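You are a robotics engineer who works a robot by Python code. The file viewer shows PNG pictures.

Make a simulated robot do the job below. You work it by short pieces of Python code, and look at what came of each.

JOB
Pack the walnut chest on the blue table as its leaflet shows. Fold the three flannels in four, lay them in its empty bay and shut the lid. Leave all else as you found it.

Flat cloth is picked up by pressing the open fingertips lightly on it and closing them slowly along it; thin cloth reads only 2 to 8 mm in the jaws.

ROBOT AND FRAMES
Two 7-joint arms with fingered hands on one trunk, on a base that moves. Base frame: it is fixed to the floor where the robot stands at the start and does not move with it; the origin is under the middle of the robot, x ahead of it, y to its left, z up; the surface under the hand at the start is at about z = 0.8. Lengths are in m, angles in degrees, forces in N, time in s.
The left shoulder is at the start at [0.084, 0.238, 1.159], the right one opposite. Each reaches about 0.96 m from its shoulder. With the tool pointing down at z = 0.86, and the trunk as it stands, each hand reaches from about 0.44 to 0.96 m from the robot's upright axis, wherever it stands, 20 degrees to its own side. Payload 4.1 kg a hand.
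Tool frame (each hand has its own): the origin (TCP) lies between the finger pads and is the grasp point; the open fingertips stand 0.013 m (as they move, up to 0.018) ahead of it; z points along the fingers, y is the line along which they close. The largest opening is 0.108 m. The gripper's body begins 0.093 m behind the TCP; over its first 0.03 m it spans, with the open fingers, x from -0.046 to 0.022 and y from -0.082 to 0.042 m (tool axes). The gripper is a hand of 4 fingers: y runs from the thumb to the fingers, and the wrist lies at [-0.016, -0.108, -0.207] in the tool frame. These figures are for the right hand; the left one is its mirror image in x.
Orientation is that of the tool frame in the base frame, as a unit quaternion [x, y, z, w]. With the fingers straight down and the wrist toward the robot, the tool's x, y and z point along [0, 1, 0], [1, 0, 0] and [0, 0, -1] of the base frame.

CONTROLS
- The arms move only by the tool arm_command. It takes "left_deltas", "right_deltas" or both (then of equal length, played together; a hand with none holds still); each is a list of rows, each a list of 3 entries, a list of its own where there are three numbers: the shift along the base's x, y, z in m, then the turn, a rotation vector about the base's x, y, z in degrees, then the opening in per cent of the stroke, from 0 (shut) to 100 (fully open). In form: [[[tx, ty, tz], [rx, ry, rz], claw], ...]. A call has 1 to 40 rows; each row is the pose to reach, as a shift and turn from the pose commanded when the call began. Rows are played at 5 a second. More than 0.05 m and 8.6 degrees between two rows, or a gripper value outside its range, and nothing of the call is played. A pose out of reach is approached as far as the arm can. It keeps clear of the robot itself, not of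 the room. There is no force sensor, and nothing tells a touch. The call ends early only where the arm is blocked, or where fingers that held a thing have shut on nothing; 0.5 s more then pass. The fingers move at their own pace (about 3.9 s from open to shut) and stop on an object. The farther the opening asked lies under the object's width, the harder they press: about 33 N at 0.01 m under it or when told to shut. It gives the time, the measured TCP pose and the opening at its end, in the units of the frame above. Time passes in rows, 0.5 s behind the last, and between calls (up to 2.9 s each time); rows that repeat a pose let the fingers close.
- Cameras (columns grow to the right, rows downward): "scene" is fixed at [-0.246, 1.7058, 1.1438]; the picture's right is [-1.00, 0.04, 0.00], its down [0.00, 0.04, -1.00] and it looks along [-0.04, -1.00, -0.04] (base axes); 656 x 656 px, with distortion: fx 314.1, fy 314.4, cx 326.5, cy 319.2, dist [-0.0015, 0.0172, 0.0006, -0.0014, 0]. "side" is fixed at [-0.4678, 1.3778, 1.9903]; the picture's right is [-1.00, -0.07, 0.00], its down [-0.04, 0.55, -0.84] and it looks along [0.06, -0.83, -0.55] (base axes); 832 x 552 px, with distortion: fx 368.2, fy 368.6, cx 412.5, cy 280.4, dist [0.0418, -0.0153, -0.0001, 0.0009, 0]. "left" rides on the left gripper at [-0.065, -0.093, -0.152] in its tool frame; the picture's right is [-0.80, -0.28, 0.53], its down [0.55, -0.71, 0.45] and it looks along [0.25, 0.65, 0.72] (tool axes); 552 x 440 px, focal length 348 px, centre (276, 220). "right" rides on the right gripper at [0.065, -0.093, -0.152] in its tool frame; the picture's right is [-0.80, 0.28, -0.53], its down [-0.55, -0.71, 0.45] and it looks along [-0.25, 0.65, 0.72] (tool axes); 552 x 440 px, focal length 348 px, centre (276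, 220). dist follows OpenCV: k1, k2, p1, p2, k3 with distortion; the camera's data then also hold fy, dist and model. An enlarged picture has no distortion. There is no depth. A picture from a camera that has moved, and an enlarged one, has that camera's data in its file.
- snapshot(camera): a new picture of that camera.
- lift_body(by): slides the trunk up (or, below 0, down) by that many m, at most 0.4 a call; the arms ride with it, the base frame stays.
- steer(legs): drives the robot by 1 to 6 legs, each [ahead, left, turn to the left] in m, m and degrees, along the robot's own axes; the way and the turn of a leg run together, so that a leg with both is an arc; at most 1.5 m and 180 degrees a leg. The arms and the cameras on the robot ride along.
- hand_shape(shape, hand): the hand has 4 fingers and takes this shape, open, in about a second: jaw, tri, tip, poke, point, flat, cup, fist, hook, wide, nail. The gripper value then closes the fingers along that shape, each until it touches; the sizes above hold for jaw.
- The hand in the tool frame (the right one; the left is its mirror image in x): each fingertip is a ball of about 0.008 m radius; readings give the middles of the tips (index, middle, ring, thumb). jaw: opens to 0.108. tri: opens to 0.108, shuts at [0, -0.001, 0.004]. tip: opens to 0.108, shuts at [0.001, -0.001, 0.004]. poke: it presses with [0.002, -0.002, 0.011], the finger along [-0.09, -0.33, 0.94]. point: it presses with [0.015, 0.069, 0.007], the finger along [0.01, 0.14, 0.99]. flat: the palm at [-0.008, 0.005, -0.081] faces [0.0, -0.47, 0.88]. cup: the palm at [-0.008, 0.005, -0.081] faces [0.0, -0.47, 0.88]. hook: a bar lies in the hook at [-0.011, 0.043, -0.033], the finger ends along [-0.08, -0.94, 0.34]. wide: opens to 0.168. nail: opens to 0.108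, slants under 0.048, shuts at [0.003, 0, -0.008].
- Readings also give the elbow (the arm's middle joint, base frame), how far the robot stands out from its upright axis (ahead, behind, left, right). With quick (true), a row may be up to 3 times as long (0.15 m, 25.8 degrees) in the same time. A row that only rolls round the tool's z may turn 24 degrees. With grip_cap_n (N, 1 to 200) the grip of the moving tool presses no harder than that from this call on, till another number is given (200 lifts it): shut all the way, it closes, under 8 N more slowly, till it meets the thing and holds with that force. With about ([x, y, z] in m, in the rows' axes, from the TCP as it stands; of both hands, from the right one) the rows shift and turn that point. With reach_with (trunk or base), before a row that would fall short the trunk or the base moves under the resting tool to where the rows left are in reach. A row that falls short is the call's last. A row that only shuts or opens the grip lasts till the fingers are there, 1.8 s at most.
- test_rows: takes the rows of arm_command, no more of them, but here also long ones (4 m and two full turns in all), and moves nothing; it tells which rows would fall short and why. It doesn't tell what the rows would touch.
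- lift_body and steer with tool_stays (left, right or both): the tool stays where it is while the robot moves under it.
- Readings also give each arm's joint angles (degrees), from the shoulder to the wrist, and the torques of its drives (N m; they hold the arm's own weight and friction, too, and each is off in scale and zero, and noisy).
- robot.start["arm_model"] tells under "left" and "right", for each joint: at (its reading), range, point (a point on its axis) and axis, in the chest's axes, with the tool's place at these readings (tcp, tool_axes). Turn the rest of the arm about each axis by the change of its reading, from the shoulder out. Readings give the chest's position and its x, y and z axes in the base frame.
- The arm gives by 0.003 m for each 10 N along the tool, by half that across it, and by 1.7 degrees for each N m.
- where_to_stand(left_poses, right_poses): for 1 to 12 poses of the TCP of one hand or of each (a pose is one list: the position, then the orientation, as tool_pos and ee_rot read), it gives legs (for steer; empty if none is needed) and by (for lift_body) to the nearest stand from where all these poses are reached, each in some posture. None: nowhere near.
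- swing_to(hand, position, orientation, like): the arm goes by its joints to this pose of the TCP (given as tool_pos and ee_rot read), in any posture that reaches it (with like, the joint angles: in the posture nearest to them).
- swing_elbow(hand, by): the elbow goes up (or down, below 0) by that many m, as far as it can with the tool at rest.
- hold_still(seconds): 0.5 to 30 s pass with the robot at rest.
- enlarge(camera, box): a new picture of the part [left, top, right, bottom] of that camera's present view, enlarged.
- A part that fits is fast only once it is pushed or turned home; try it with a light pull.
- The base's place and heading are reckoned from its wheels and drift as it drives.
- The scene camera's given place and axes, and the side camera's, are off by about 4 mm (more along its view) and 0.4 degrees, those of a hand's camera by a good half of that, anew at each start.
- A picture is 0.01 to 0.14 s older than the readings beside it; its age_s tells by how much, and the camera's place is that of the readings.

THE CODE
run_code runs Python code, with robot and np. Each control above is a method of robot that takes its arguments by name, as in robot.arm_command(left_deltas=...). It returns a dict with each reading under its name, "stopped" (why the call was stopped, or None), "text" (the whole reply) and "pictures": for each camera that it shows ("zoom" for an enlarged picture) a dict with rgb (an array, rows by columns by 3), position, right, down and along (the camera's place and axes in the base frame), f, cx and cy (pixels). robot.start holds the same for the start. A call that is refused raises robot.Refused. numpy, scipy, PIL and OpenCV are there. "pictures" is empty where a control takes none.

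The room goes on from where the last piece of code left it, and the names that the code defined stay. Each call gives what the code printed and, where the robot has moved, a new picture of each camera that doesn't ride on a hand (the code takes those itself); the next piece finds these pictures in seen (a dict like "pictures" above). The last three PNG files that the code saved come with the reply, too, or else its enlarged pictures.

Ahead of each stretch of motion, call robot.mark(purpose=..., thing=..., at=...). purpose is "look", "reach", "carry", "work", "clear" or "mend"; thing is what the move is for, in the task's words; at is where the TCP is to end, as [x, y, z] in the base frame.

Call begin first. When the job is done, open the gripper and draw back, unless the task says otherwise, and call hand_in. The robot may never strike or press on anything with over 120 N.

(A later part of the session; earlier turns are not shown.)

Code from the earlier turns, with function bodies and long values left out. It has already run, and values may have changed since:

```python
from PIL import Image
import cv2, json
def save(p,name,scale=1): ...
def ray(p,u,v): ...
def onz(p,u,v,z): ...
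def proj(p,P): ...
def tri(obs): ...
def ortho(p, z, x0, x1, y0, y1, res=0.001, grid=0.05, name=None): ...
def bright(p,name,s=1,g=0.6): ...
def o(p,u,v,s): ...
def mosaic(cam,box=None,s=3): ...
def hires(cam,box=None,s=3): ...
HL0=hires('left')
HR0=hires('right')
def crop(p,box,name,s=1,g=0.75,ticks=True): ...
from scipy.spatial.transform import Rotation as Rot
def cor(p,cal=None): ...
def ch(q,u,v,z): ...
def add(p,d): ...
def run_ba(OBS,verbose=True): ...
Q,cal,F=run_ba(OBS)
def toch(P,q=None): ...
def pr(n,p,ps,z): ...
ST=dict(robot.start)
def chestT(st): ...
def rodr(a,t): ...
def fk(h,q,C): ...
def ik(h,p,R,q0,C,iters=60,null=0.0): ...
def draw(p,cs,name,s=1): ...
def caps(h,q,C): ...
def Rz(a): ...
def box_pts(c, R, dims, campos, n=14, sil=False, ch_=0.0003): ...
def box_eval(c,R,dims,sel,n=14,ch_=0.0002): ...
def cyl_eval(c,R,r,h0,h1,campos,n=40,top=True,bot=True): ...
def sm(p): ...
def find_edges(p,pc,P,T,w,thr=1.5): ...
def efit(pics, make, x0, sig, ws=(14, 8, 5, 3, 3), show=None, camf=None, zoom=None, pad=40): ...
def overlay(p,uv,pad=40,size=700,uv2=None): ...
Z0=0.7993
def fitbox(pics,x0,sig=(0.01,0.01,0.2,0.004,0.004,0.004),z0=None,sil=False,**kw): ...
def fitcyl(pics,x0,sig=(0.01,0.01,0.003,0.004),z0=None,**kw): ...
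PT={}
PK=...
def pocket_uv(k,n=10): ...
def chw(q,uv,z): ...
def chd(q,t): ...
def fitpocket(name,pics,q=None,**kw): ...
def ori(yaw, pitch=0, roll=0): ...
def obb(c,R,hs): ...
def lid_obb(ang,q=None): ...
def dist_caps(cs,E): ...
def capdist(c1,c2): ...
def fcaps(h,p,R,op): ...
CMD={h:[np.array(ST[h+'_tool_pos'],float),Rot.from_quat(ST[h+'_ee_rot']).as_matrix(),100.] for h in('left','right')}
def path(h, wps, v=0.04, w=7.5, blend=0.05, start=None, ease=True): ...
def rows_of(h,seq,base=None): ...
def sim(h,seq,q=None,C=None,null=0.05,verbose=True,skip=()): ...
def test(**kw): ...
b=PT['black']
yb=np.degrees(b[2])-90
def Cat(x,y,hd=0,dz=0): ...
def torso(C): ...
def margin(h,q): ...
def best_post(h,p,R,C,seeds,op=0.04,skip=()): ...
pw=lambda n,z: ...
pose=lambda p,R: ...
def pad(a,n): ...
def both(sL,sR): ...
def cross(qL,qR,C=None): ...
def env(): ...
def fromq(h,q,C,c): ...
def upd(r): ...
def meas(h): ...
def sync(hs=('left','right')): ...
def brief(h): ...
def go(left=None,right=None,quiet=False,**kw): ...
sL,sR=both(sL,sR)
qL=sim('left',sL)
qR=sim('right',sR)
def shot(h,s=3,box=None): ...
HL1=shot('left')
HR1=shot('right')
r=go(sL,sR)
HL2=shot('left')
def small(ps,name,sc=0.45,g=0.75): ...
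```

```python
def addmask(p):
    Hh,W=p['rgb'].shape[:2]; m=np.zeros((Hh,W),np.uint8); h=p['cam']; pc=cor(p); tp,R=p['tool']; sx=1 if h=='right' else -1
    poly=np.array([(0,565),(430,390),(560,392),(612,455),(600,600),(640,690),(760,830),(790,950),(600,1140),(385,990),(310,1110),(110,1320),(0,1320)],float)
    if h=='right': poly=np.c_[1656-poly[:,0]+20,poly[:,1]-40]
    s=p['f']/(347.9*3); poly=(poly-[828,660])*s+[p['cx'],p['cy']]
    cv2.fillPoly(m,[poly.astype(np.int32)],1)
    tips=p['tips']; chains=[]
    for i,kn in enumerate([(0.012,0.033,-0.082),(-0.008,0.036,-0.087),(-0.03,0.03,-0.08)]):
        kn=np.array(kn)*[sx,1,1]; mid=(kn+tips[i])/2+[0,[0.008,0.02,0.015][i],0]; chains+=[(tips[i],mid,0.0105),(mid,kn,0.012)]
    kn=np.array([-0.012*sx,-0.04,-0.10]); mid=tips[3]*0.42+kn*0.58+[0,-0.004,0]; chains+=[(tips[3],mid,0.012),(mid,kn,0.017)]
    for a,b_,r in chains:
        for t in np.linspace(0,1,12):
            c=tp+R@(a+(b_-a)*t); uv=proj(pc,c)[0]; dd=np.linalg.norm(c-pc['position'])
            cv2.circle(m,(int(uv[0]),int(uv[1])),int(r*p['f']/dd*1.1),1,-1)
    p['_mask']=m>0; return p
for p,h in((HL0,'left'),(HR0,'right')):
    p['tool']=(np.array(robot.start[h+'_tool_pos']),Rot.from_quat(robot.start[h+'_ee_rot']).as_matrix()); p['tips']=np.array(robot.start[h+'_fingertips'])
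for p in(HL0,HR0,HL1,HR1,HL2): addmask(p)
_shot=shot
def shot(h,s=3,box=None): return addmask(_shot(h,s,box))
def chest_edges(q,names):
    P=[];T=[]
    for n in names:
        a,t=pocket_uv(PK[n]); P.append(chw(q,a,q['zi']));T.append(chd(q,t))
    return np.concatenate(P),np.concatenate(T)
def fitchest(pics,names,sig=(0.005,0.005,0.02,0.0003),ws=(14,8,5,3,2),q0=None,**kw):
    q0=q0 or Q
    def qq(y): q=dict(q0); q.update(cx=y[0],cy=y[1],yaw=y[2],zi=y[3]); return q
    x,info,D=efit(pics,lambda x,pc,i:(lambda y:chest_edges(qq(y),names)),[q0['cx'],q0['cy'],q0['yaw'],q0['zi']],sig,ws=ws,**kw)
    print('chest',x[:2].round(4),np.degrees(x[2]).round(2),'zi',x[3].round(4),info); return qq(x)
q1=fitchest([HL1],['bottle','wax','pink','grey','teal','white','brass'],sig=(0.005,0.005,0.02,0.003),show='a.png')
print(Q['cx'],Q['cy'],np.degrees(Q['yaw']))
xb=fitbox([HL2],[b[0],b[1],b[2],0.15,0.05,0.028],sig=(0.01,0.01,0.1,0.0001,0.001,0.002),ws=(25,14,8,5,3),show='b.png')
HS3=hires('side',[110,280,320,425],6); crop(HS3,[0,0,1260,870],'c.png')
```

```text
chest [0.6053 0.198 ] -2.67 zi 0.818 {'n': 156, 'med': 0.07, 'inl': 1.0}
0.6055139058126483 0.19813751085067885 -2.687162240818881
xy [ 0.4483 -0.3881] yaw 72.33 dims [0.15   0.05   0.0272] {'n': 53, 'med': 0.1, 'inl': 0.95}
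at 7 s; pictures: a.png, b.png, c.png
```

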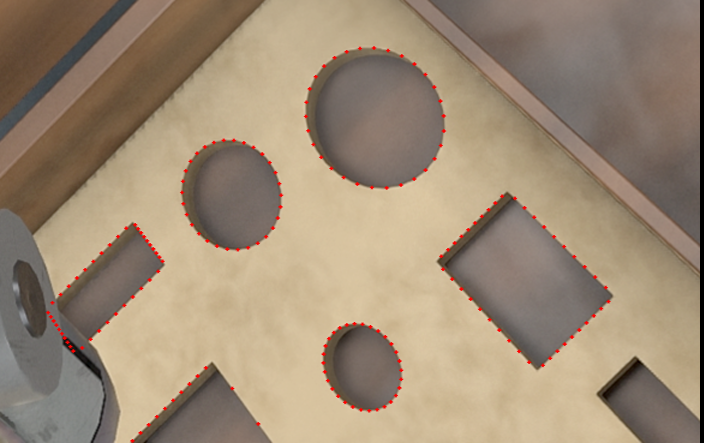

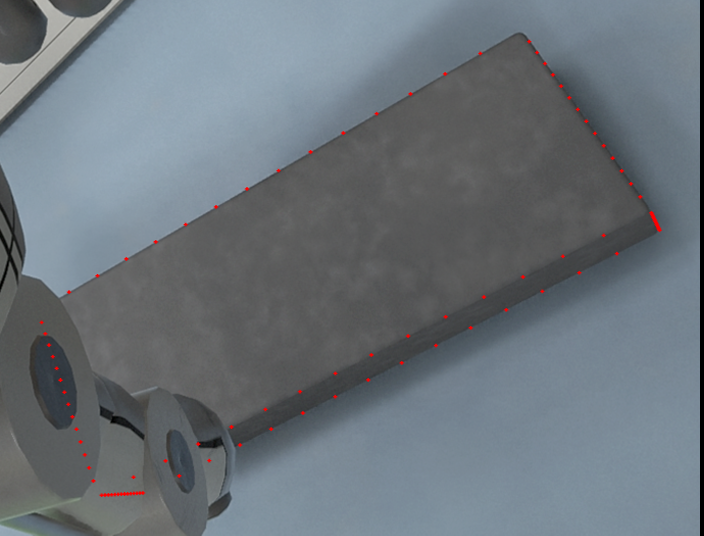

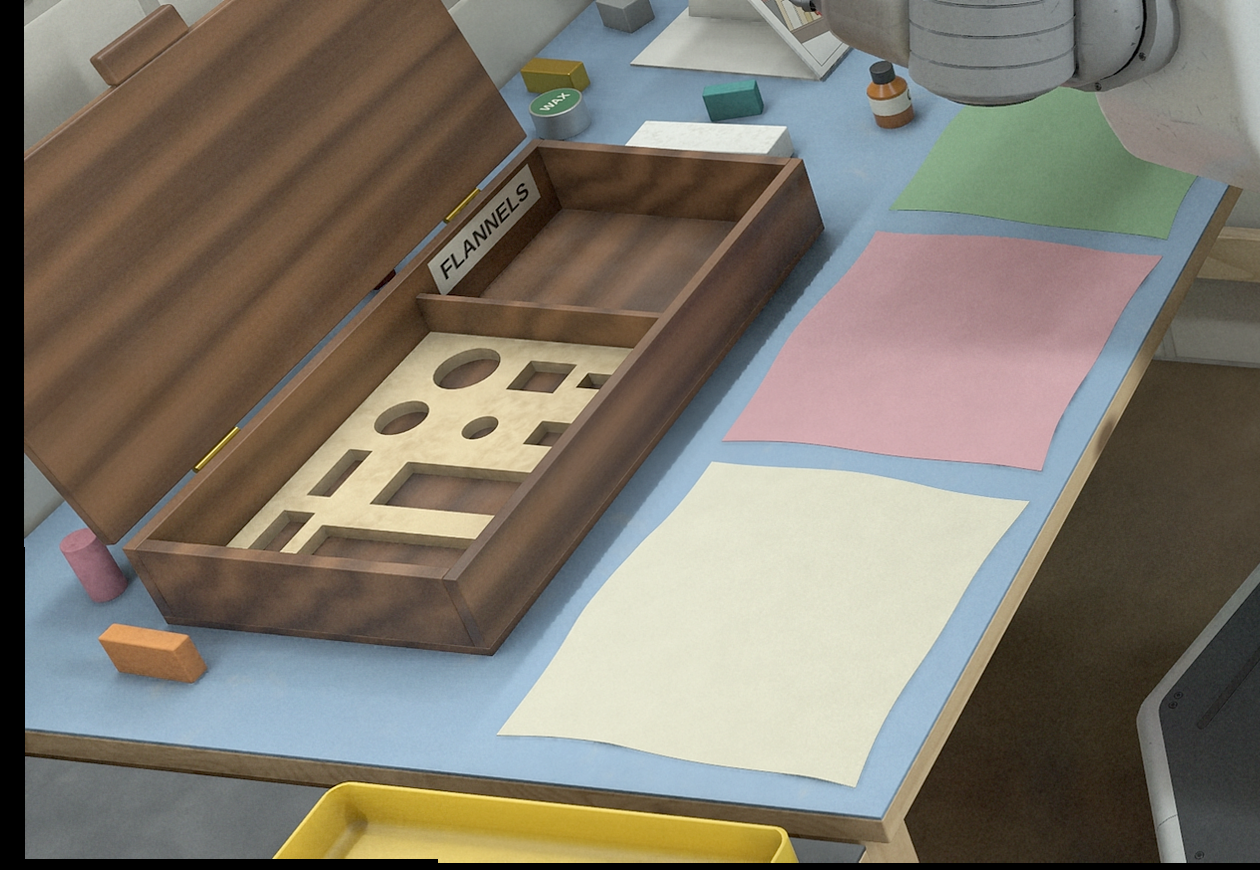

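```python
zz=robot.enlarge(camera='scene',box=[180,305,230,350])['pictures']['zoom']; zz['cam']='scene'
pc=cor(zz); tp,R=meas('left'); im=((zz['rgb']/255.)**0.6*255).astype(np.uint8); im=cv2.resize(im,None,fx=1.5,fy=1.5,interpolation=cv2.INTER_CUBIC)
for y in np.arange(-0.07,0.081,0.01):
    for z in np.arange(-0.10,0.011,0.01):
        uv=proj(pc,tp+R@np.array([0.003,y,z]))[0]*1.5; cv2.circle(im,(int(uv[0]),int(uv[1])),3 if abs(y)<1e-6 or abs(z)<1e-6 else 1,(255,0,0),-1)
Image.fromarray(im).save('a.png'); print(ST['left_fingertips'])
```

```text
[[-0.0078, 0.044, 0.0039], [0.0105, 0.045, 0.004], [0.0274, 0.0453, 0.0003], [0.0046, -0.045, 0.002]]
at 7 s; pictures: a.png
```

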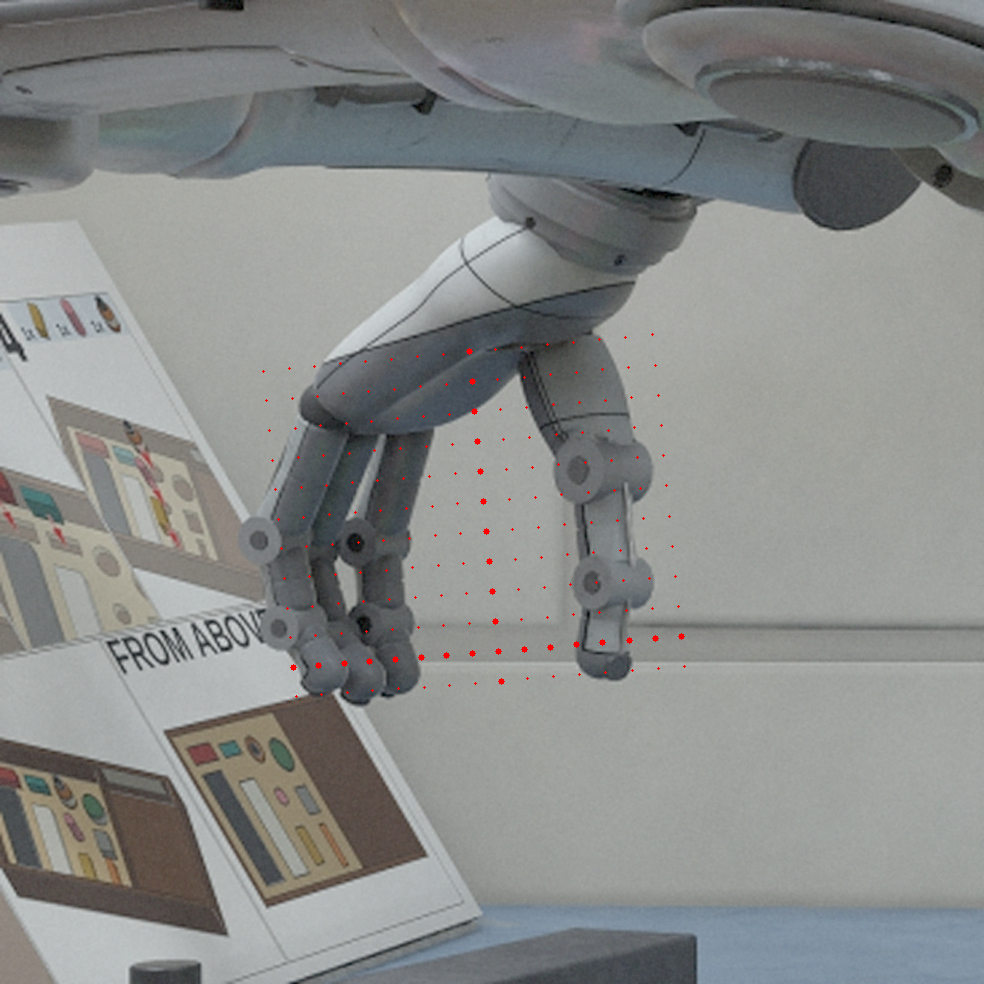

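```python
def down_to(h,p,R,claw,above=0.02,v=0.03,slow=0.010):
    sync((h,)); p=np.array(p,float)
    return path(h,[(p+[0,0,above],R,claw,v),(p,R,claw,slow)])
def grip(h,cap,claw=0,n=1):
    p,R,_=CMD[h]; return go(**{h:[(p,R,claw)]*n},grip_cap_n=cap)
PT['black']=xb; yb=np.degrees(xb[2])-90; Rg=ori(yb,-4)
pg=np.array([xb[0],xb[1],0.8222])-0.005*Rg[:,0]
robot.mark(purpose='reach',thing='black stone',at=pg.tolist())
s=down_to('left',pg,Rg,58); r=go(s)
print(ST['left_fingertips'])
r=grip('left',25)
print(ST['left_fingertips'])
HL3=shot('left')
x3=fitbox([HL3],[xb[0],xb[1],xb[2],0.15,0.05,0.028],sig=(0.005,0.005,0.05,0.0001,0.001,0.002),ws=(20,12,8,5,3),show='b.png')
zz=robot.enlarge(camera='scene',box=[180,320,230,365])['pictures']['zoom']; crop(zz,[0,0,656,600],'a.png',1.2,0.6)
```

```text
MSG ["left joints allow a turn about the tool's z of: [80.0, -50.0]"]
left t 8.3 pos [ 0.4466 -0.3926  0.8218] err mm [-0.2  0.3 -0.4] deg [0.08 0.25 0.18] open 0.0625 q [ 81.   3. -88.  90.  46. -88. 110.] elb [0.469, -0.024, 1.082] trunk 1.154
[[-0.0097, 0.0385, 0.0039], [0.01, 0.039, 0.0043], [0.0271, 0.0403, 0.0006], [0.005, -0.0393, 0.0029]]
MSG ["left joints allow a turn about the tool's z of: [80.0, -50.0]"]
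left t 9.8 pos [ 0.4466 -0.3924  0.8221] err mm [-0.2  0.5 -0.1] deg [-0.02  0.19  0.09] open 0.0428 q [ 81.   3. -88.  90.  46. -88. 110.] elb [0.469, -0.024, 1.082] trunk 1.154
[[-0.0085, 0.0292, 0.0043], [0.0098, 0.0308, 0.0041], [0.0264, 0.0304, 0.0003], [0.0029, -0.0297, 0.0024]]
xy [ 0.4479 -0.3882] yaw 72.36 dims [0.15   0.0502 0.0267] {'n': 49, 'med': 0.19, 'inl': 0.98}
at 10 s; pictures: scene, side, b.png, a.png
```

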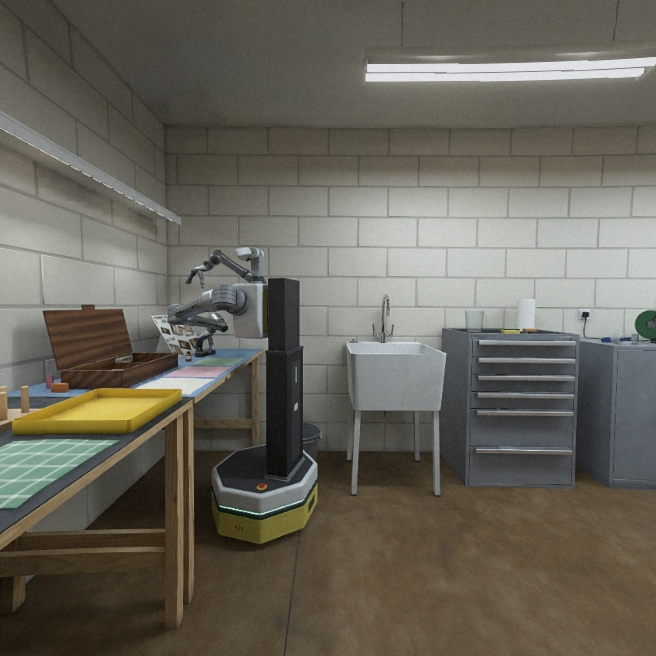

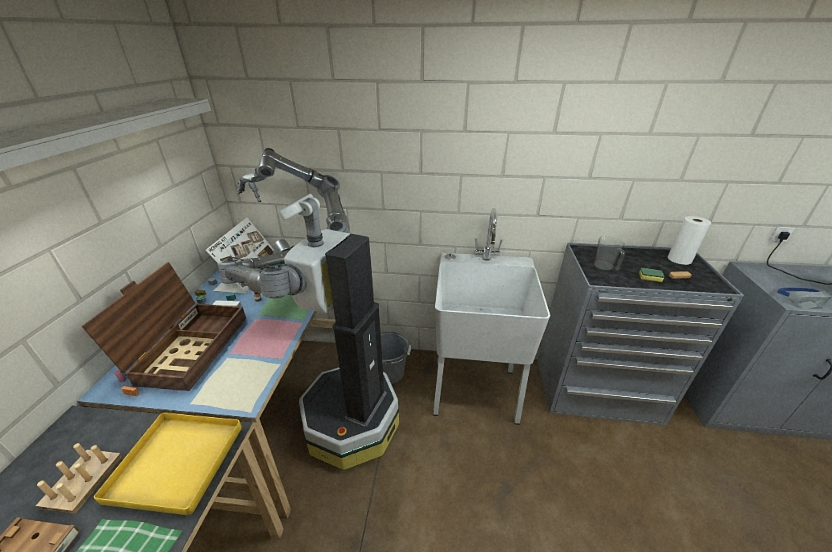

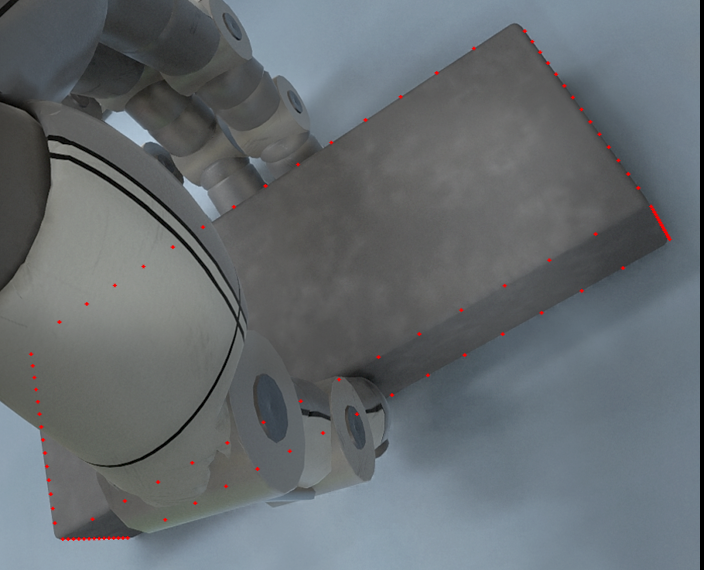

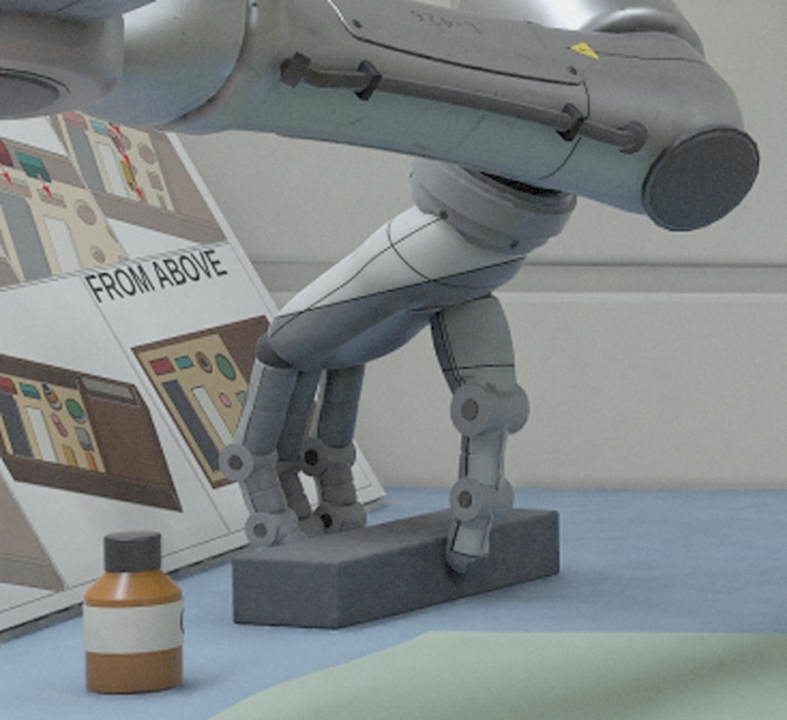

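```python
RF=[0.0012]
def box_sel(c,R,dims,campos,sil=False):
    hs=np.array(dims)/2; cc=c+R[:,2]*hs[2]; loc=R.T@(campos-cc); sel=[]
    for ax in range(3):
        i,j=[k for k in range(3) if k!=ax]
        for si in(-1,1):
            for sj in(-1,1):
                di=si*loc[i]-hs[i]; dj=sj*loc[j]-hs[j]
                if (di>0)!=(dj>0):
                    n=np.array([abs(dj),abs(di)]); n/=np.linalg.norm(n); sel.append((ax,i,j,si,sj,n))
                elif di>0 and dj>0 and not sil and min(di,dj)>0.15*max(di,dj): sel.append((ax,i,j,si,sj,np.array([0.707,0.707])))
    return sel
def box_ev(c,R,dims,sel,n=16,r=None):
    r=RF[0] if r is None else r
    hs=np.array(dims)/2; cc=c+R[:,2]*hs[2]; P=[];T=[]
    for ax,i,j,si,sj,nn in sel:
        t=np.linspace(-1,1,n)*(hs[ax]-0.0025); p=np.zeros((n,3)); p[:,ax]=t; p[:,i]=si*(hs[i]-r+r*nn[0]); p[:,j]=sj*(hs[j]-r+r*nn[1])
        P.append(cc+p@R.T); T.append(np.tile(R[:,ax],(n,1)))
    return np.concatenate(P),np.concatenate(T)
def fitbox(pics,x0,sig=(0.01,0.01,0.2,0.004,0.004,0.004),z0=None,sil=False,**kw):
    z=Z0 if z0 is None else z0
    def make(x,pc,i):
        sel=box_sel(np.array([x[0],x[1],z]),Rz(x[2]),x[3:6],pc['position'],sil=sil)
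        return lambda y:box_ev(np.array([y[0],y[1],z]),Rz(y[2]),y[3:6],sel)
    x,info,D=efit(pics,make,x0,sig,**kw)
    print('xy',x[:2].round(4),'yaw',np.degrees(x[2]).round(2),'dims',x[3:].round(4),info); return x
def mk(x,pc,i):
    sel=box_sel(np.array([x[0],x[1],x[6]]),Rz(x[2]),x[3:6],pc['position'],sil=True)
    return lambda y:box_ev(np.array([y[0],y[1],y[6]]),Rz(y[2]),y[3:6],sel,r=y[7])
for pics in([HL3],[HL2,HL3]):
    x,info,D=efit(pics,mk,list(x3[:3])+[0.15,0.05,0.028,Z0,0.0012],(0.003,0.003,0.02,0.00002,0.00002,0.002,0.002,0.001),ws=(6,4,3)); print(x.round(4),info)
pkb=np.array(pw('black',0.93))
robot.mark(purpose='carry',thing='black stone',at=pw('black',0.835))
sync(('left',)); p0=CMD['left'][0]
s=path('left',[(p0+[0,0,0.03],None,None,0.015),(p0+[0.01,0.02,0.10],None,None,0.03),([0.54,-0.15,0.935],ori(-50,-4),None,0.035),([0.59,0.1,0.94],ori(-85,-7),None,0.035),(pkb+[0,-0.012,-0.01],ori(-92.7,-10),None,0.035),(pkb+[0,-0.006,-0.045],None,None,0.02)])
qs=sim('left',s); r=test(left=s)
```

```text
[ 0.4476 -0.388   1.2641  0.15    0.05    0.0283  0.7991  0.0019] {'n': 59, 'med': 0.09, 'inl': 1.0}
[ 0.4478 -0.388   1.2643  0.15    0.05    0.0296  0.7989  0.0015] {'n': 95, 'med': 0.19, 'inl': 0.93}
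left 30 rows ikerr 0.0 q [ 66. 105. -86. 108. 129. -55. -74.] elbow [0.32 0.52 1.27] {'leftw': (0.034, 'th', 29), 'table': (0.013, 'fi', 0)}
every row is in reach
left fingertips at the last pose, as now bent (base frame): [[0.585, 0.34, 0.876], [0.603, 0.338, 0.876], [0.62, 0.336, 0.88], [0.598, 0.398, 0.887]]
at 10 s; pictures: scene, side
```

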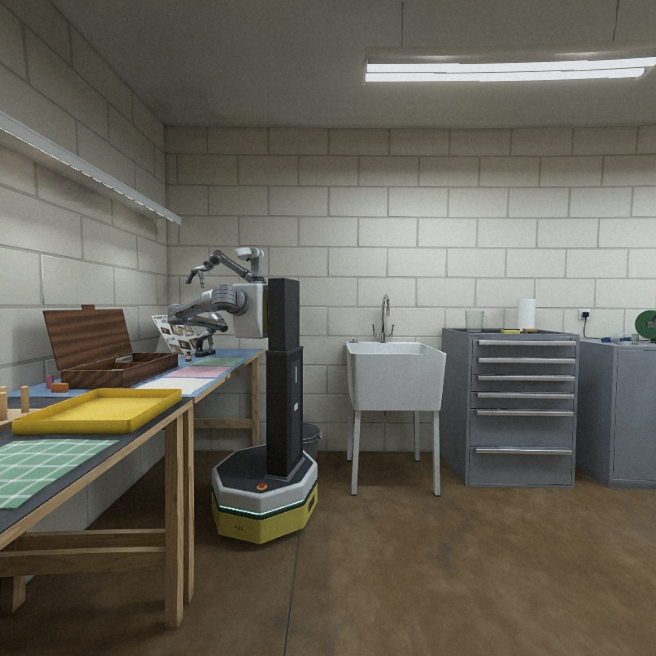

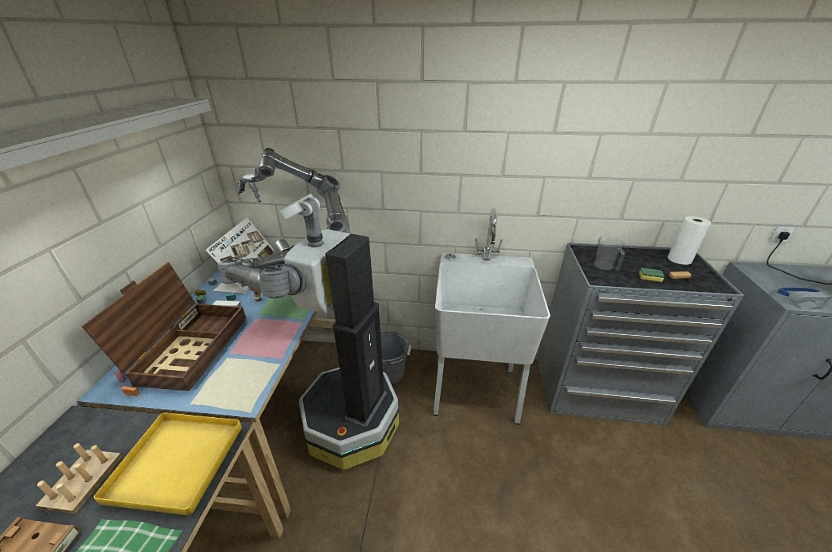

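```python
RF[0]=0.0018; Z0=0.799
DIM=dict(black=(0.15,0.05,0.028),white=(0.13,0.04,0.027),teal=(0.044,0.016,0.029),red=(0.06,0.022,0.03),brass=(0.05,0.022,0.025),grey=(0.036,0.03,0.03),orange=(0.058,0.013,0.033))
def inhand_from(p,c,R):
    tp,TR=p['tool']; return TR.T@(c-tp),TR.T@R
IH=inhand_from(HL3,np.array([0.4476,-0.388,0.7991]),Rz(1.2641))
r=go(s)
def fitheld(p,IH,dims,sig=(0.002,0.002,0.002,0.05,0.05,0.05),ws=(20,12,8,5,3,3),sil=True,**kw):
    tp,TR=p['tool']
    def pose_(y):
        dR=Rot.from_rotvec(y[3:6]).as_matrix(); return dR@IH[0]+y[:3],dR@IH[1]
    def make(x,pc,i):
        c,R=pose_(x)
        if len(dims)==3:
            sel=box_sel(tp+TR@c,TR@R,dims,pc['position'],sil=sil)
            def f(y): c,R=pose_(y); return box_ev(tp+TR@c,TR@R,dims,sel,n=24)
        else:
            def f(y): c,R=pose_(y); return cylm(tp+TR@c,TR@R,dims,pc['position'])
        return f
    x,info,D=efit([p],make,np.zeros(6),sig,ws=ws,**kw)
    print('held shift mm',(x[:3]*1000).round(1),'deg',np.degrees(x[3:]).round(2),info); return pose_(x)
HL4=shot('left')
IH2=fitheld(HL4,IH,DIM['black'],show='a.png')
small([HL4],'b.png',0.6)
```

```text
MSG ["left joints allow a turn about the tool's z of: [140.0, -40.0]"]
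left t 17.1 pos [0.5945 0.368  0.8855] err mm [ 0.2 -0.1  0.5] deg [ 0.1  -0.09 -0.3 ] open 0.0408 q [ 60. 106. -79. 109. 128. -55. -72.] elb [0.317, 0.531, 1.263] trunk 1.153
held shift mm [ 0.2 -1.   0.5] deg [-0.34 -0.69  0.14] {'n': 78, 'med': 0.11, 'inl': 0.99}
at 17 s; pictures: scene, side, a.png, b.png
```

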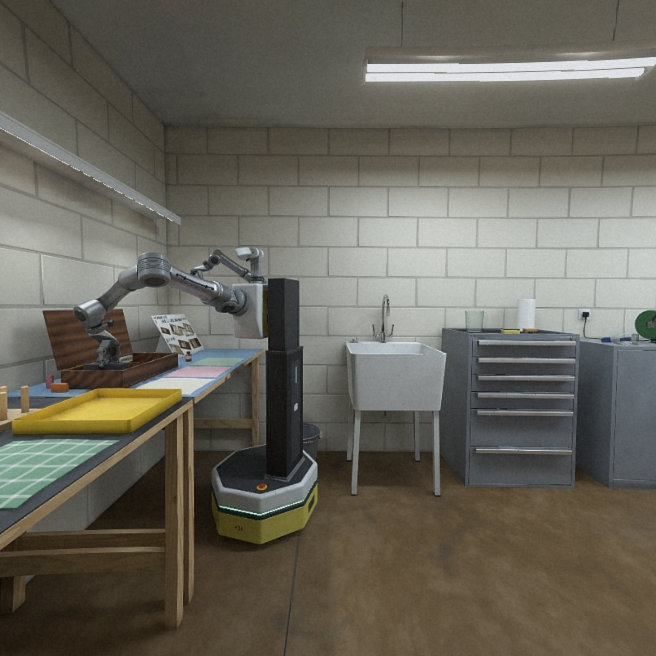

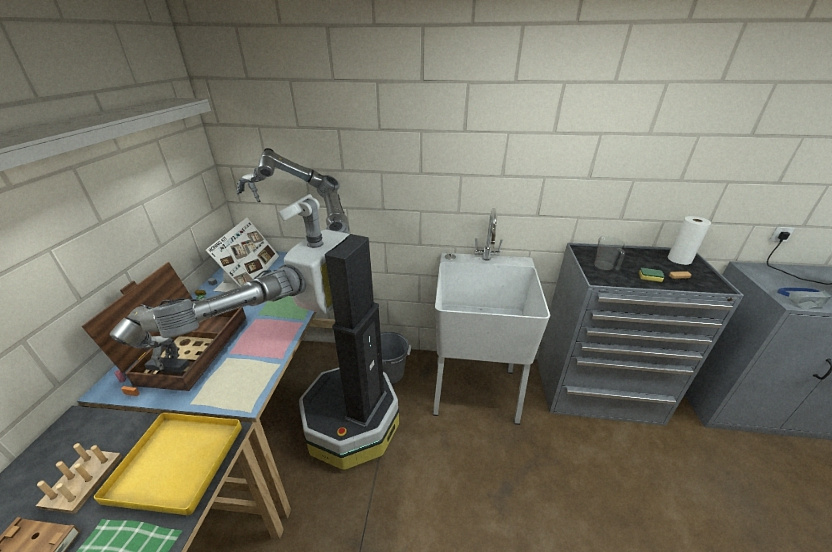

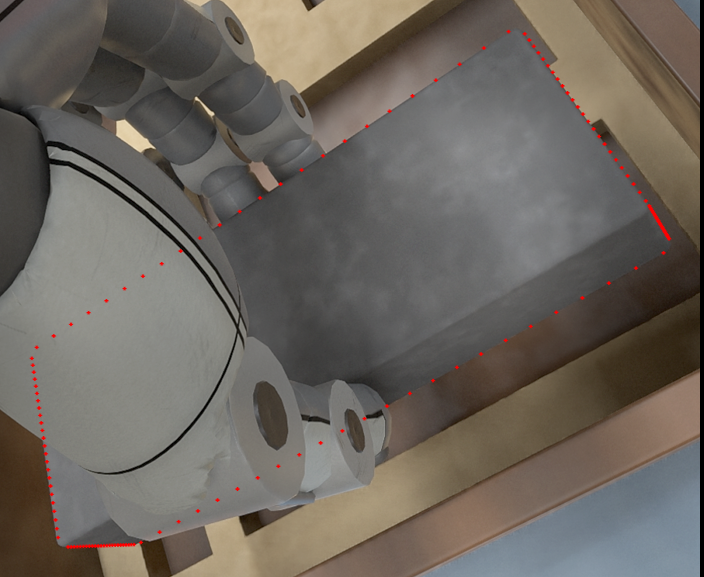

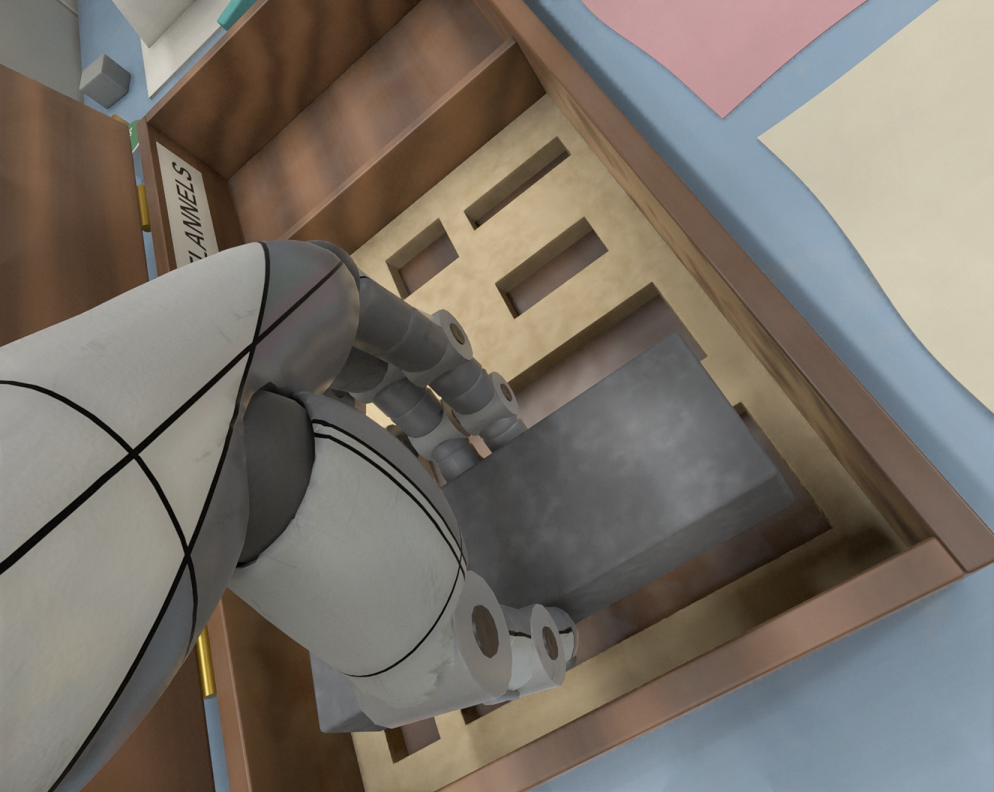

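```python
def mask_held(p,IH,dims,grow=0.002):
    tp,TR=p['tool']; c=tp+TR@IH[0]; R=TR@IH[1]
    if len(dims)==2: dims=(2*dims[0],2*dims[0],dims[1])
    P=np.array([c+R@np.array([sx*(dims[0]/2+grow),sy*(dims[1]/2+grow),sz]) for sx in(-1,1) for sy in(-1,1) for sz in(-grow,dims[2]+grow)])
    m=p['_mask'].astype(np.uint8); cv2.fillConvexPoly(m,cv2.convexHull(proj(cor(p),P).astype(np.int32)),1)
    q={k:v for k,v in p.items()}; q['_mask']=m>0; return q
p=mask_held(HL4,IH2,DIM['black'])
q4=fitchest([p],['black','white','brass','grey','red'],sig=(0.005,0.005,0.02,0.003),show='a.png')
PK['orange']=[-0.0665,-0.012,0.06,0.015]; PK['orange']=fitpocket('orange',[p],q4)
def report(IH,name,q,yaw_off=0,tool=None):
    tp,TR=tool or meas('left'); c=tp+TR@IH[0]; R=TR@IH[1]; Rl=Rz(q['yaw']).T@R
    d=toch(c,q)-PK[name][:2]; up=Rl[:,2]
    yaw=(np.degrees(np.arctan2(Rl[1,0],Rl[0,0]))-yaw_off+90)%180-90
    print('bottom centre off pocket (u,v) mm',(d*1000).round(2),'above insert mm',round((c[2]-q['zi'])*1000,1),'yaw',round(yaw,2),'tilt(u,v)',np.degrees(up[:2]).round(2))
report(IH2,'black',q4)
```

```text
chest [0.6058 0.1979] -2.73 zi 0.8185 {'n': 90, 'med': 0.07, 'inl': 1.0}
orange [-0.0663 -0.012   0.0599  0.0164] {'n': 24, 'med': 0.08, 'inl': 1.0}
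bottom centre off pocket (u,v) mm [ 4.51 -2.21] above insert mm 43.8 yaw -0.28 tilt(u,v) [ 0.53 -5.58]
at 17 s; pictures: a.png
```

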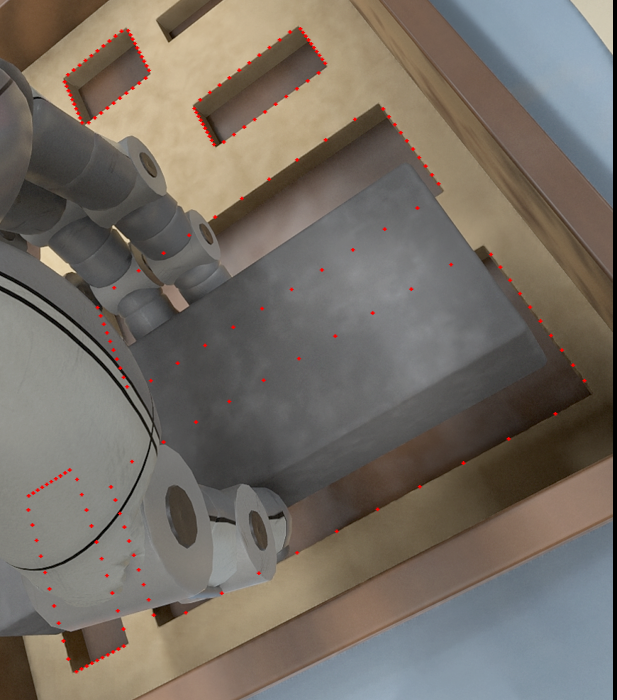

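```python
Q.update(cx=q4['cx'],cy=q4['cy'],yaw=(q4['yaw']+Q['yaw'])/2)
def place_pose(IH,name,q,dz,tilt=(0,0),off=(0,0),yaw_off=0,h='left',free_yaw=False):
    tp,TR=meas(h); Rc=TR@IH[1]; Rq=Rz(q['yaw'])
    Rt=Rot.from_rotvec(np.radians([-tilt[1],tilt[0],0])).as_matrix()
    if free_yaw:
        up=Rq@Rt[:,2]; ax=np.cross(Rc[:,2],up); Ro=Rot.from_rotvec(ax).as_matrix()@Rc
    else:
        cands=[Rq@Rt@Rz(np.radians(yaw_off+k)) for k in(0,180)]; Ro=max(cands,key=lambda R:np.trace(R.T@Rc))
    c=chw(q,np.array(PK[name][:2])+off,q['zi']+dz)[0]; R=Ro@IH[1].T
    return c-R@IH[0],R
pt,Rt=place_pose(IH2,'black',q4,0.0055,tilt=(0,-6),off=(0,0.0002))
sync(('left',)); s=path('left',[(pt+[0,-0.001,0.015],Rt,None,0.015),(pt,Rt,None,0.008)]); r=go(s)
def look_held(IH,name,names,dims=None,show='a.png',yaw_off=0,h='left',ws=(8,5,3,3),**kw):
    dims=dims or DIM[name]; p=shot(h); I=fitheld(p,IH,dims,ws=ws,**kw); pm=mask_held(p,I,dims,0.001)
    q=fitchest([pm],names,sig=(0.003,0.003,0.01,0.001),ws=(8,5,3,2)); report(I,name,q,yaw_off,meas(h))
    if show:
        pc=cor(p); tp,TR=p['tool']; c,R=tp+TR@I[0],TR@I[1]
        P=box_ev(c,R,dims,box_sel(c,R,dims,pc['position'],True),n=24)[0] if len(dims)==3 else cylm(c,R,dims,pc['position'])[0]
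        Image.fromarray(overlay(p,proj(pc,P),pad=70,size=800,uv2=proj(pc,chw(q,pocket_uv(PK[name],14)[0],q['zi'])))).save(show)
    return p,I,q
HL5,IH3,q5=look_held(IH2,'black',['black','white','brass','grey','orange'])
```

```text
MSG ["left joints allow a turn about the tool's z of: [150.0, -30.0]"]
left t 18.8 pos [0.59   0.3699 0.8467] err mm [ 0.1 -0.5 -0.4] deg [-0.06 -0.17  0.24] open 0.04 q [ 56. 104. -80. 110. 126. -49. -73.] elb [0.325, 0.53, 1.253] trunk 1.153
held shift mm [-0.4  0.1  0.2] deg [0.64 0.41 0.57] {'n': 83, 'med': 0.12, 'inl': 1.0}
chest [0.6057 0.198 ] -2.77 zi 0.8187 {'n': 102, 'med': 0.08, 'inl': 1.0}
bottom centre off pocket (u,v) mm [ 0.04 -0.43] above insert mm 4.8 yaw -0.36 tilt(u,v) [-0.51 -6.57]
at 19 s; pictures: scene, side, a.png
```

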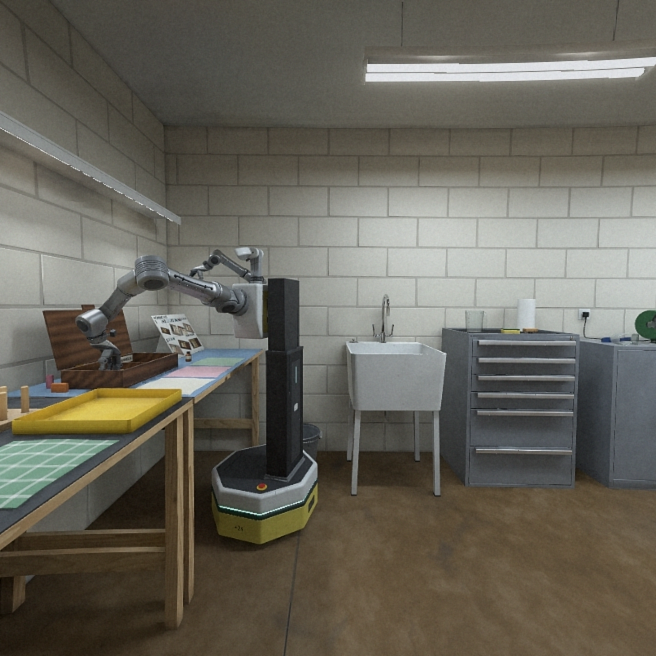

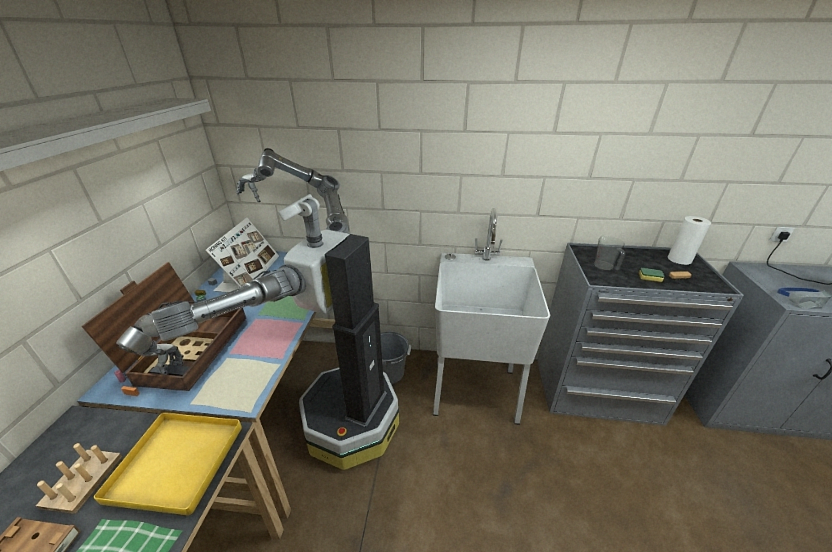

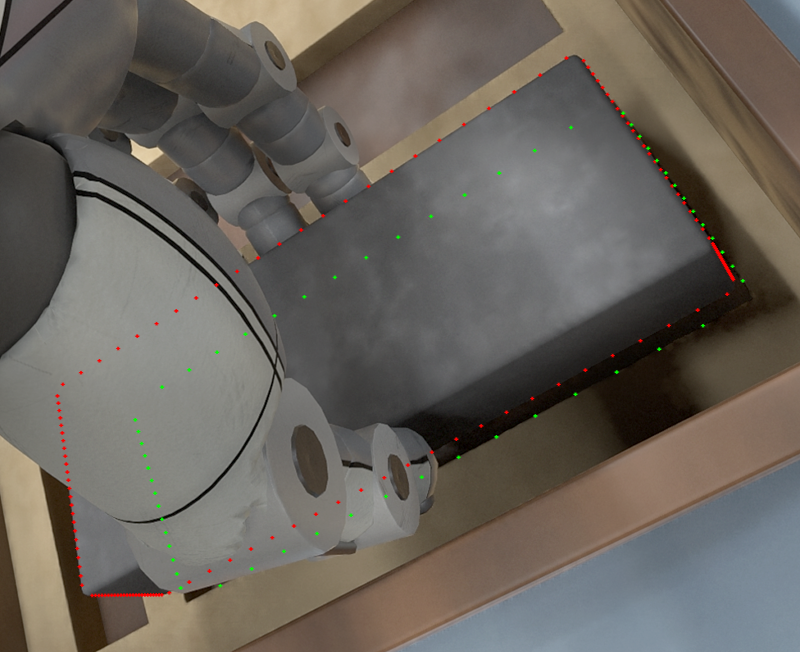

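```python
pt,Rt=place_pose(IH3,'black',q5,-0.0045,tilt=(0,-5.5),off=(0,0.0002))
sync(('left',)); p0=CMD['left'][0]
s=path('left',[(np.r_[pt[:2],p0[2]-0.001],Rt,None,0.002),(pt,Rt,None,0.004)]); r=go(s)
HL6,IH4,q6=look_held(IH3,'black',['white','brass','grey','orange'],ws=(14,8,5,3))
print(ST['left_fingertips'])
```

```text
MSG ["left joints allow a turn about the tool's z of: [150.0, -30.0]"]
left t 20.3 pos [0.5897 0.3711 0.8383] err mm [-0.5  0.2  0.8] deg [ 0.17  0.19 -0.42] open 0.0404 q [ 55. 103. -80. 108. 128. -50. -75.] elb [0.33, 0.529, 1.248] trunk 1.154
held shift mm [ 0.7 -1.1 -0.6] deg [ 1.08 -3.19  0.66] {'n': 65, 'med': 0.27, 'inl': 0.82}
chest [0.6056 0.1979] -2.78 zi 0.8188 {'n': 92, 'med': 0.07, 'inl': 0.99}
bottom centre off pocket (u,v) mm [-1.18  1.9 ] above insert mm -3.2 yaw -0.49 tilt(u,v) [ 3.38 -6.71]
[[-0.0086, 0.0298, 0.0049], [0.0104, 0.0292, 0.0049], [0.0264, 0.0304, 0.0003], [0.0027, -0.0302, 0.003]]
at 20 s; pictures: scene, side, a.png
```

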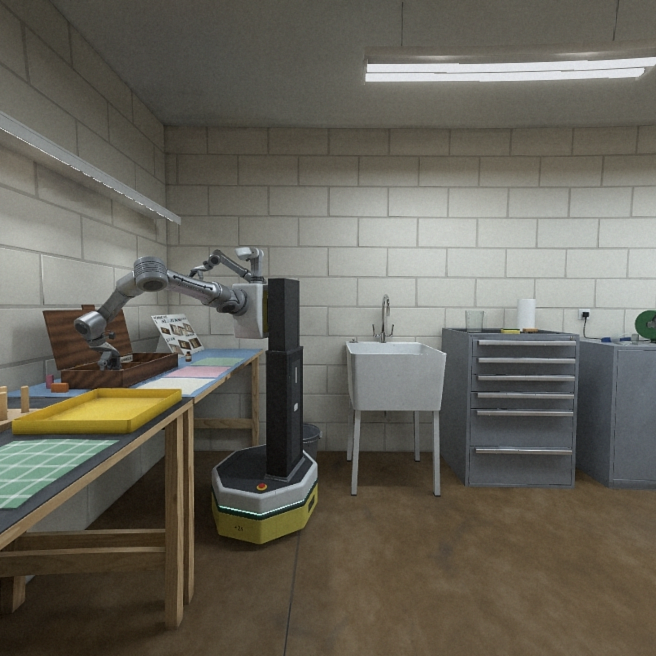

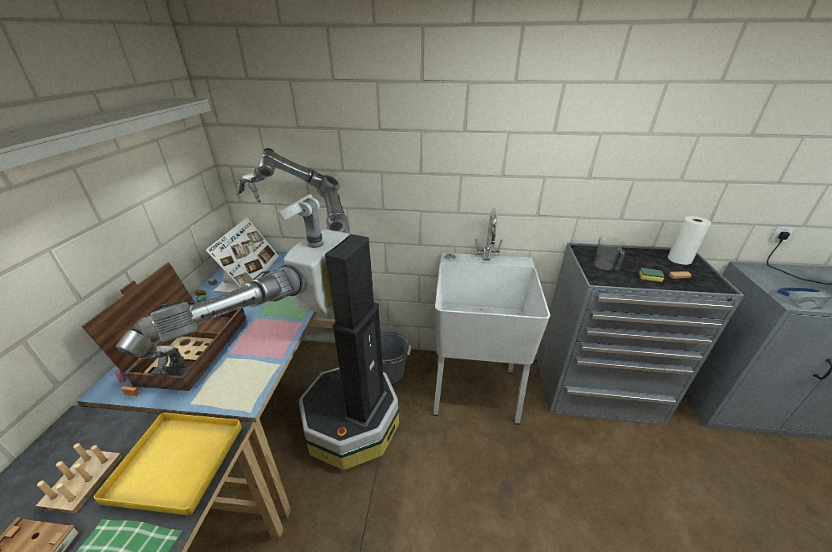

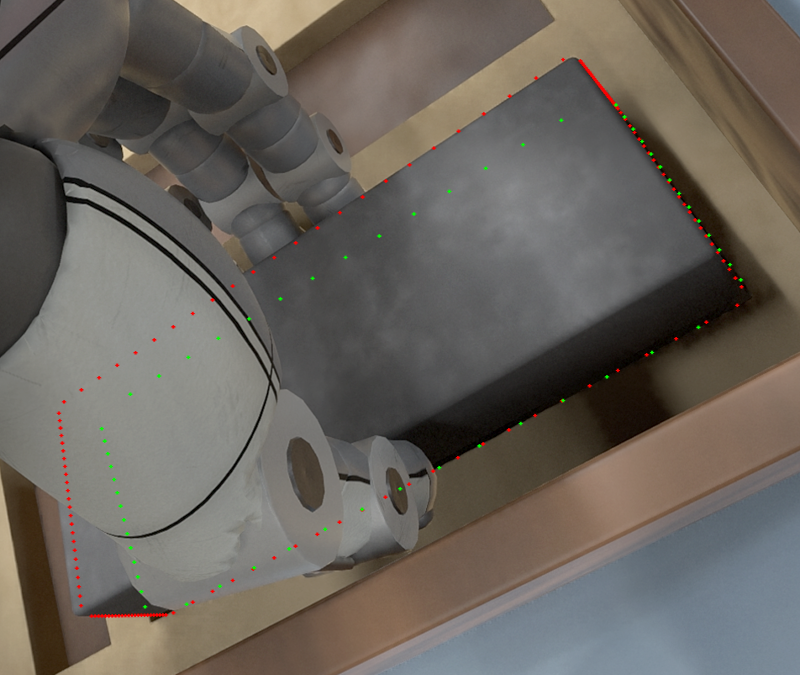

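```python
def two(pa,pb,box,name,s=1,g=0.5):
    l,t,r,b=box; Image.fromarray(np.concatenate([cv2.resize(((p['rgb'][t:b,l:r]/255.)**g*255).astype(np.uint8),None,fx=s,fy=s) for p in(pa,pb)],1)).save(name)
ga=cv2.cvtColor(HL5['rgb'],cv2.COLOR_RGB2GRAY);gb=cv2.cvtColor(HL6['rgb'],cv2.COLOR_RGB2GRAY)
Image.fromarray(((np.stack([ga,gb,gb],-1)[500:1280,480:1420]/255.)**0.5*255).astype(np.uint8)).save('a.png')
zz=robot.enlarge(camera='side',box=[135,335,205,392])['pictures']['zoom']; crop(zz,[0,0,832,552],'b.png',1.3,0.55)
```

```text
at 20 s; pictures: a.png, b.png
```

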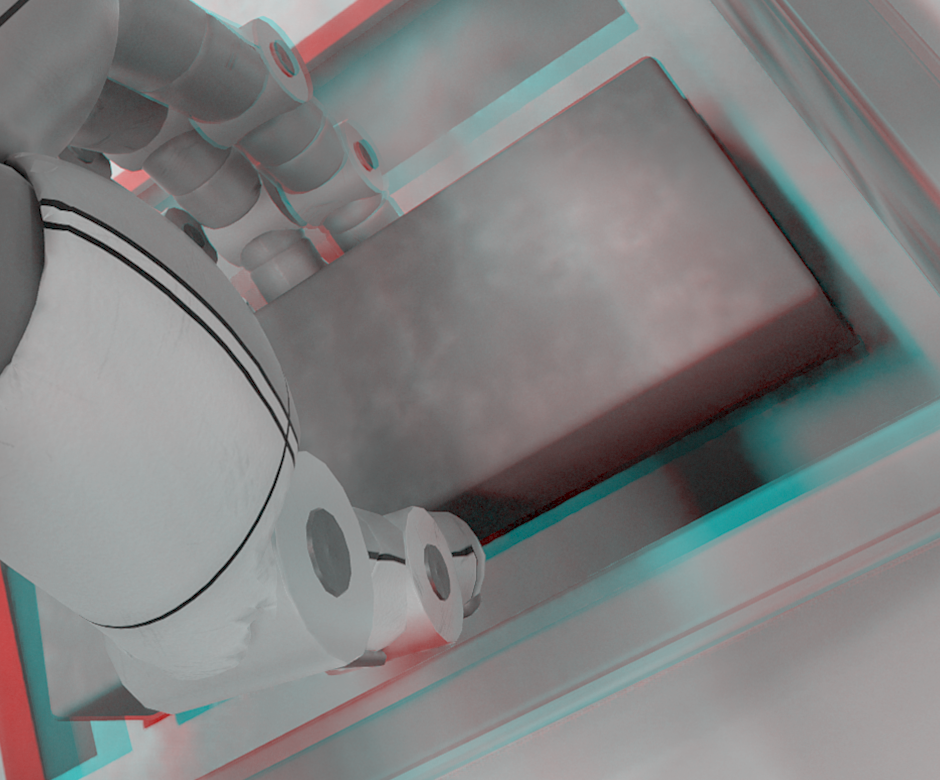

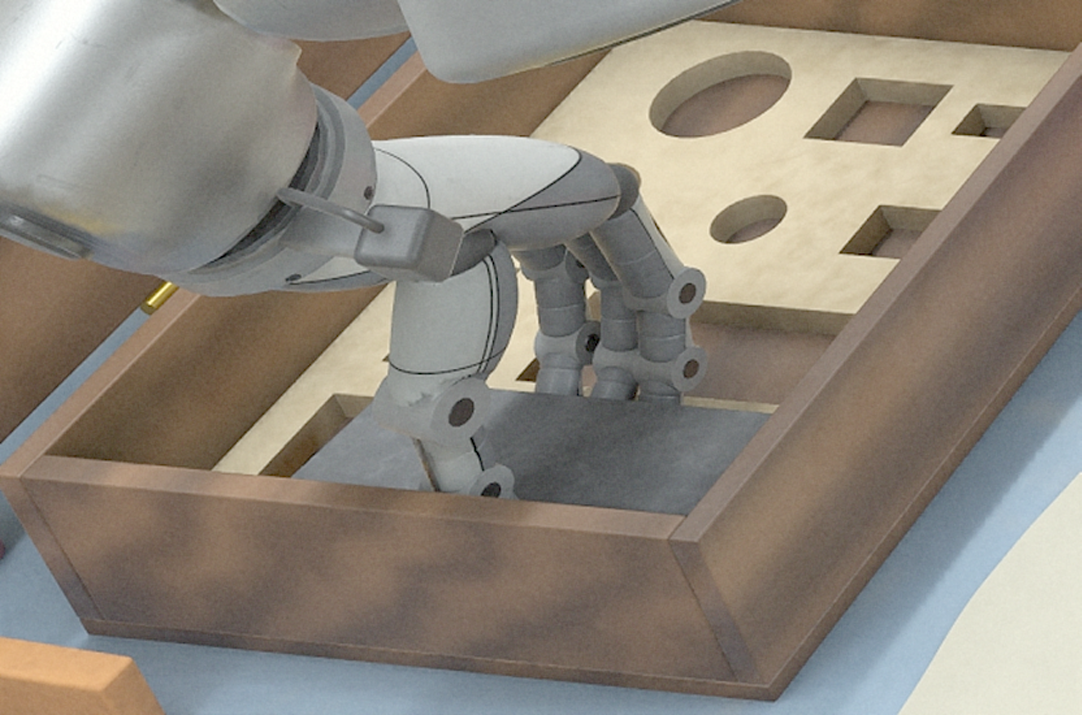

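```python
def release(h,claw,shift=(0,0,0),n=2):
    p,R,_=CMD[h]; return [(p+np.array(shift),R,claw)]*n
p0,R0,_=CMD['left']
robot.mark(purpose='clear',thing='black stone',at=(p0+[0,-0.02,0.08]).tolist())
s=release('left',49,(0,-0.0012,-0.001),3)
s+=path('left',[(p0+[0,-0.004,0.02],None,50,0.01),(p0+[0,-0.03,0.085],None,52,0.03)],start=s[-1])
r=go(s)
HL7=shot('left')
def seat(p,name,dims=None,yaw_off=0,q=None,show=None,ws=(12,8,5,3)):
    # fits the top face only
    q=q or Q; dims=dims or DIM[name]; c0=chw(q,PK[name][:2],q['zf'])[0]; R0=Rz(q['yaw']+np.radians(yaw_off))
    def pose_(y): return c0+Rz(q['yaw'])@y[:3],Rz(q['yaw'])@Rot.from_rotvec(y[3:]).as_matrix()@Rz(np.radians(yaw_off))
    def make(x,pc,i):
        c,R=pose_(x)
        if len(dims)==3:
            sel=[e for e in box_sel(c,R,dims,pc['position'],sil=False) if e[0]!=2 and e[4]==1]
            return lambda y:box_ev(*pose_(y),dims,sel,n=20)
        return lambda y:cylm(*pose_(y),dims,pc['position'],bot=False)
    x,info,D=efit(p if isinstance(p,list) else [p],make,np.zeros(6),(0.002,0.002,0.004,0.04,0.04,0.02),ws=ws,show=show)
    print(name,'seat off mm',(x[:3]*1000).round(1),'deg',np.degrees(x[3:]).round(1),info); return x
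x=seat(HL7,'black',show='a.png')
```

```text
MSG ["left joints allow a turn about the tool's z of: [150.0, -40.0]"]
left t 22.7 pos [0.5895 0.3412 0.9231] err mm [-0.7  0.3  0.6] deg [ 0.05  0.28 -0.06] open 0.0554 q [ 61. 108. -74. 113. 128. -57. -66.] elb [0.308, 0.532, 1.273] trunk 1.153
black seat off mm [-2.1  1.5  3.8] deg [-0.4 -0.2 -0.1] {'n': 32, 'med': 0.07, 'inl': 1.0}
at 23 s; pictures: scene, side, a.png
```

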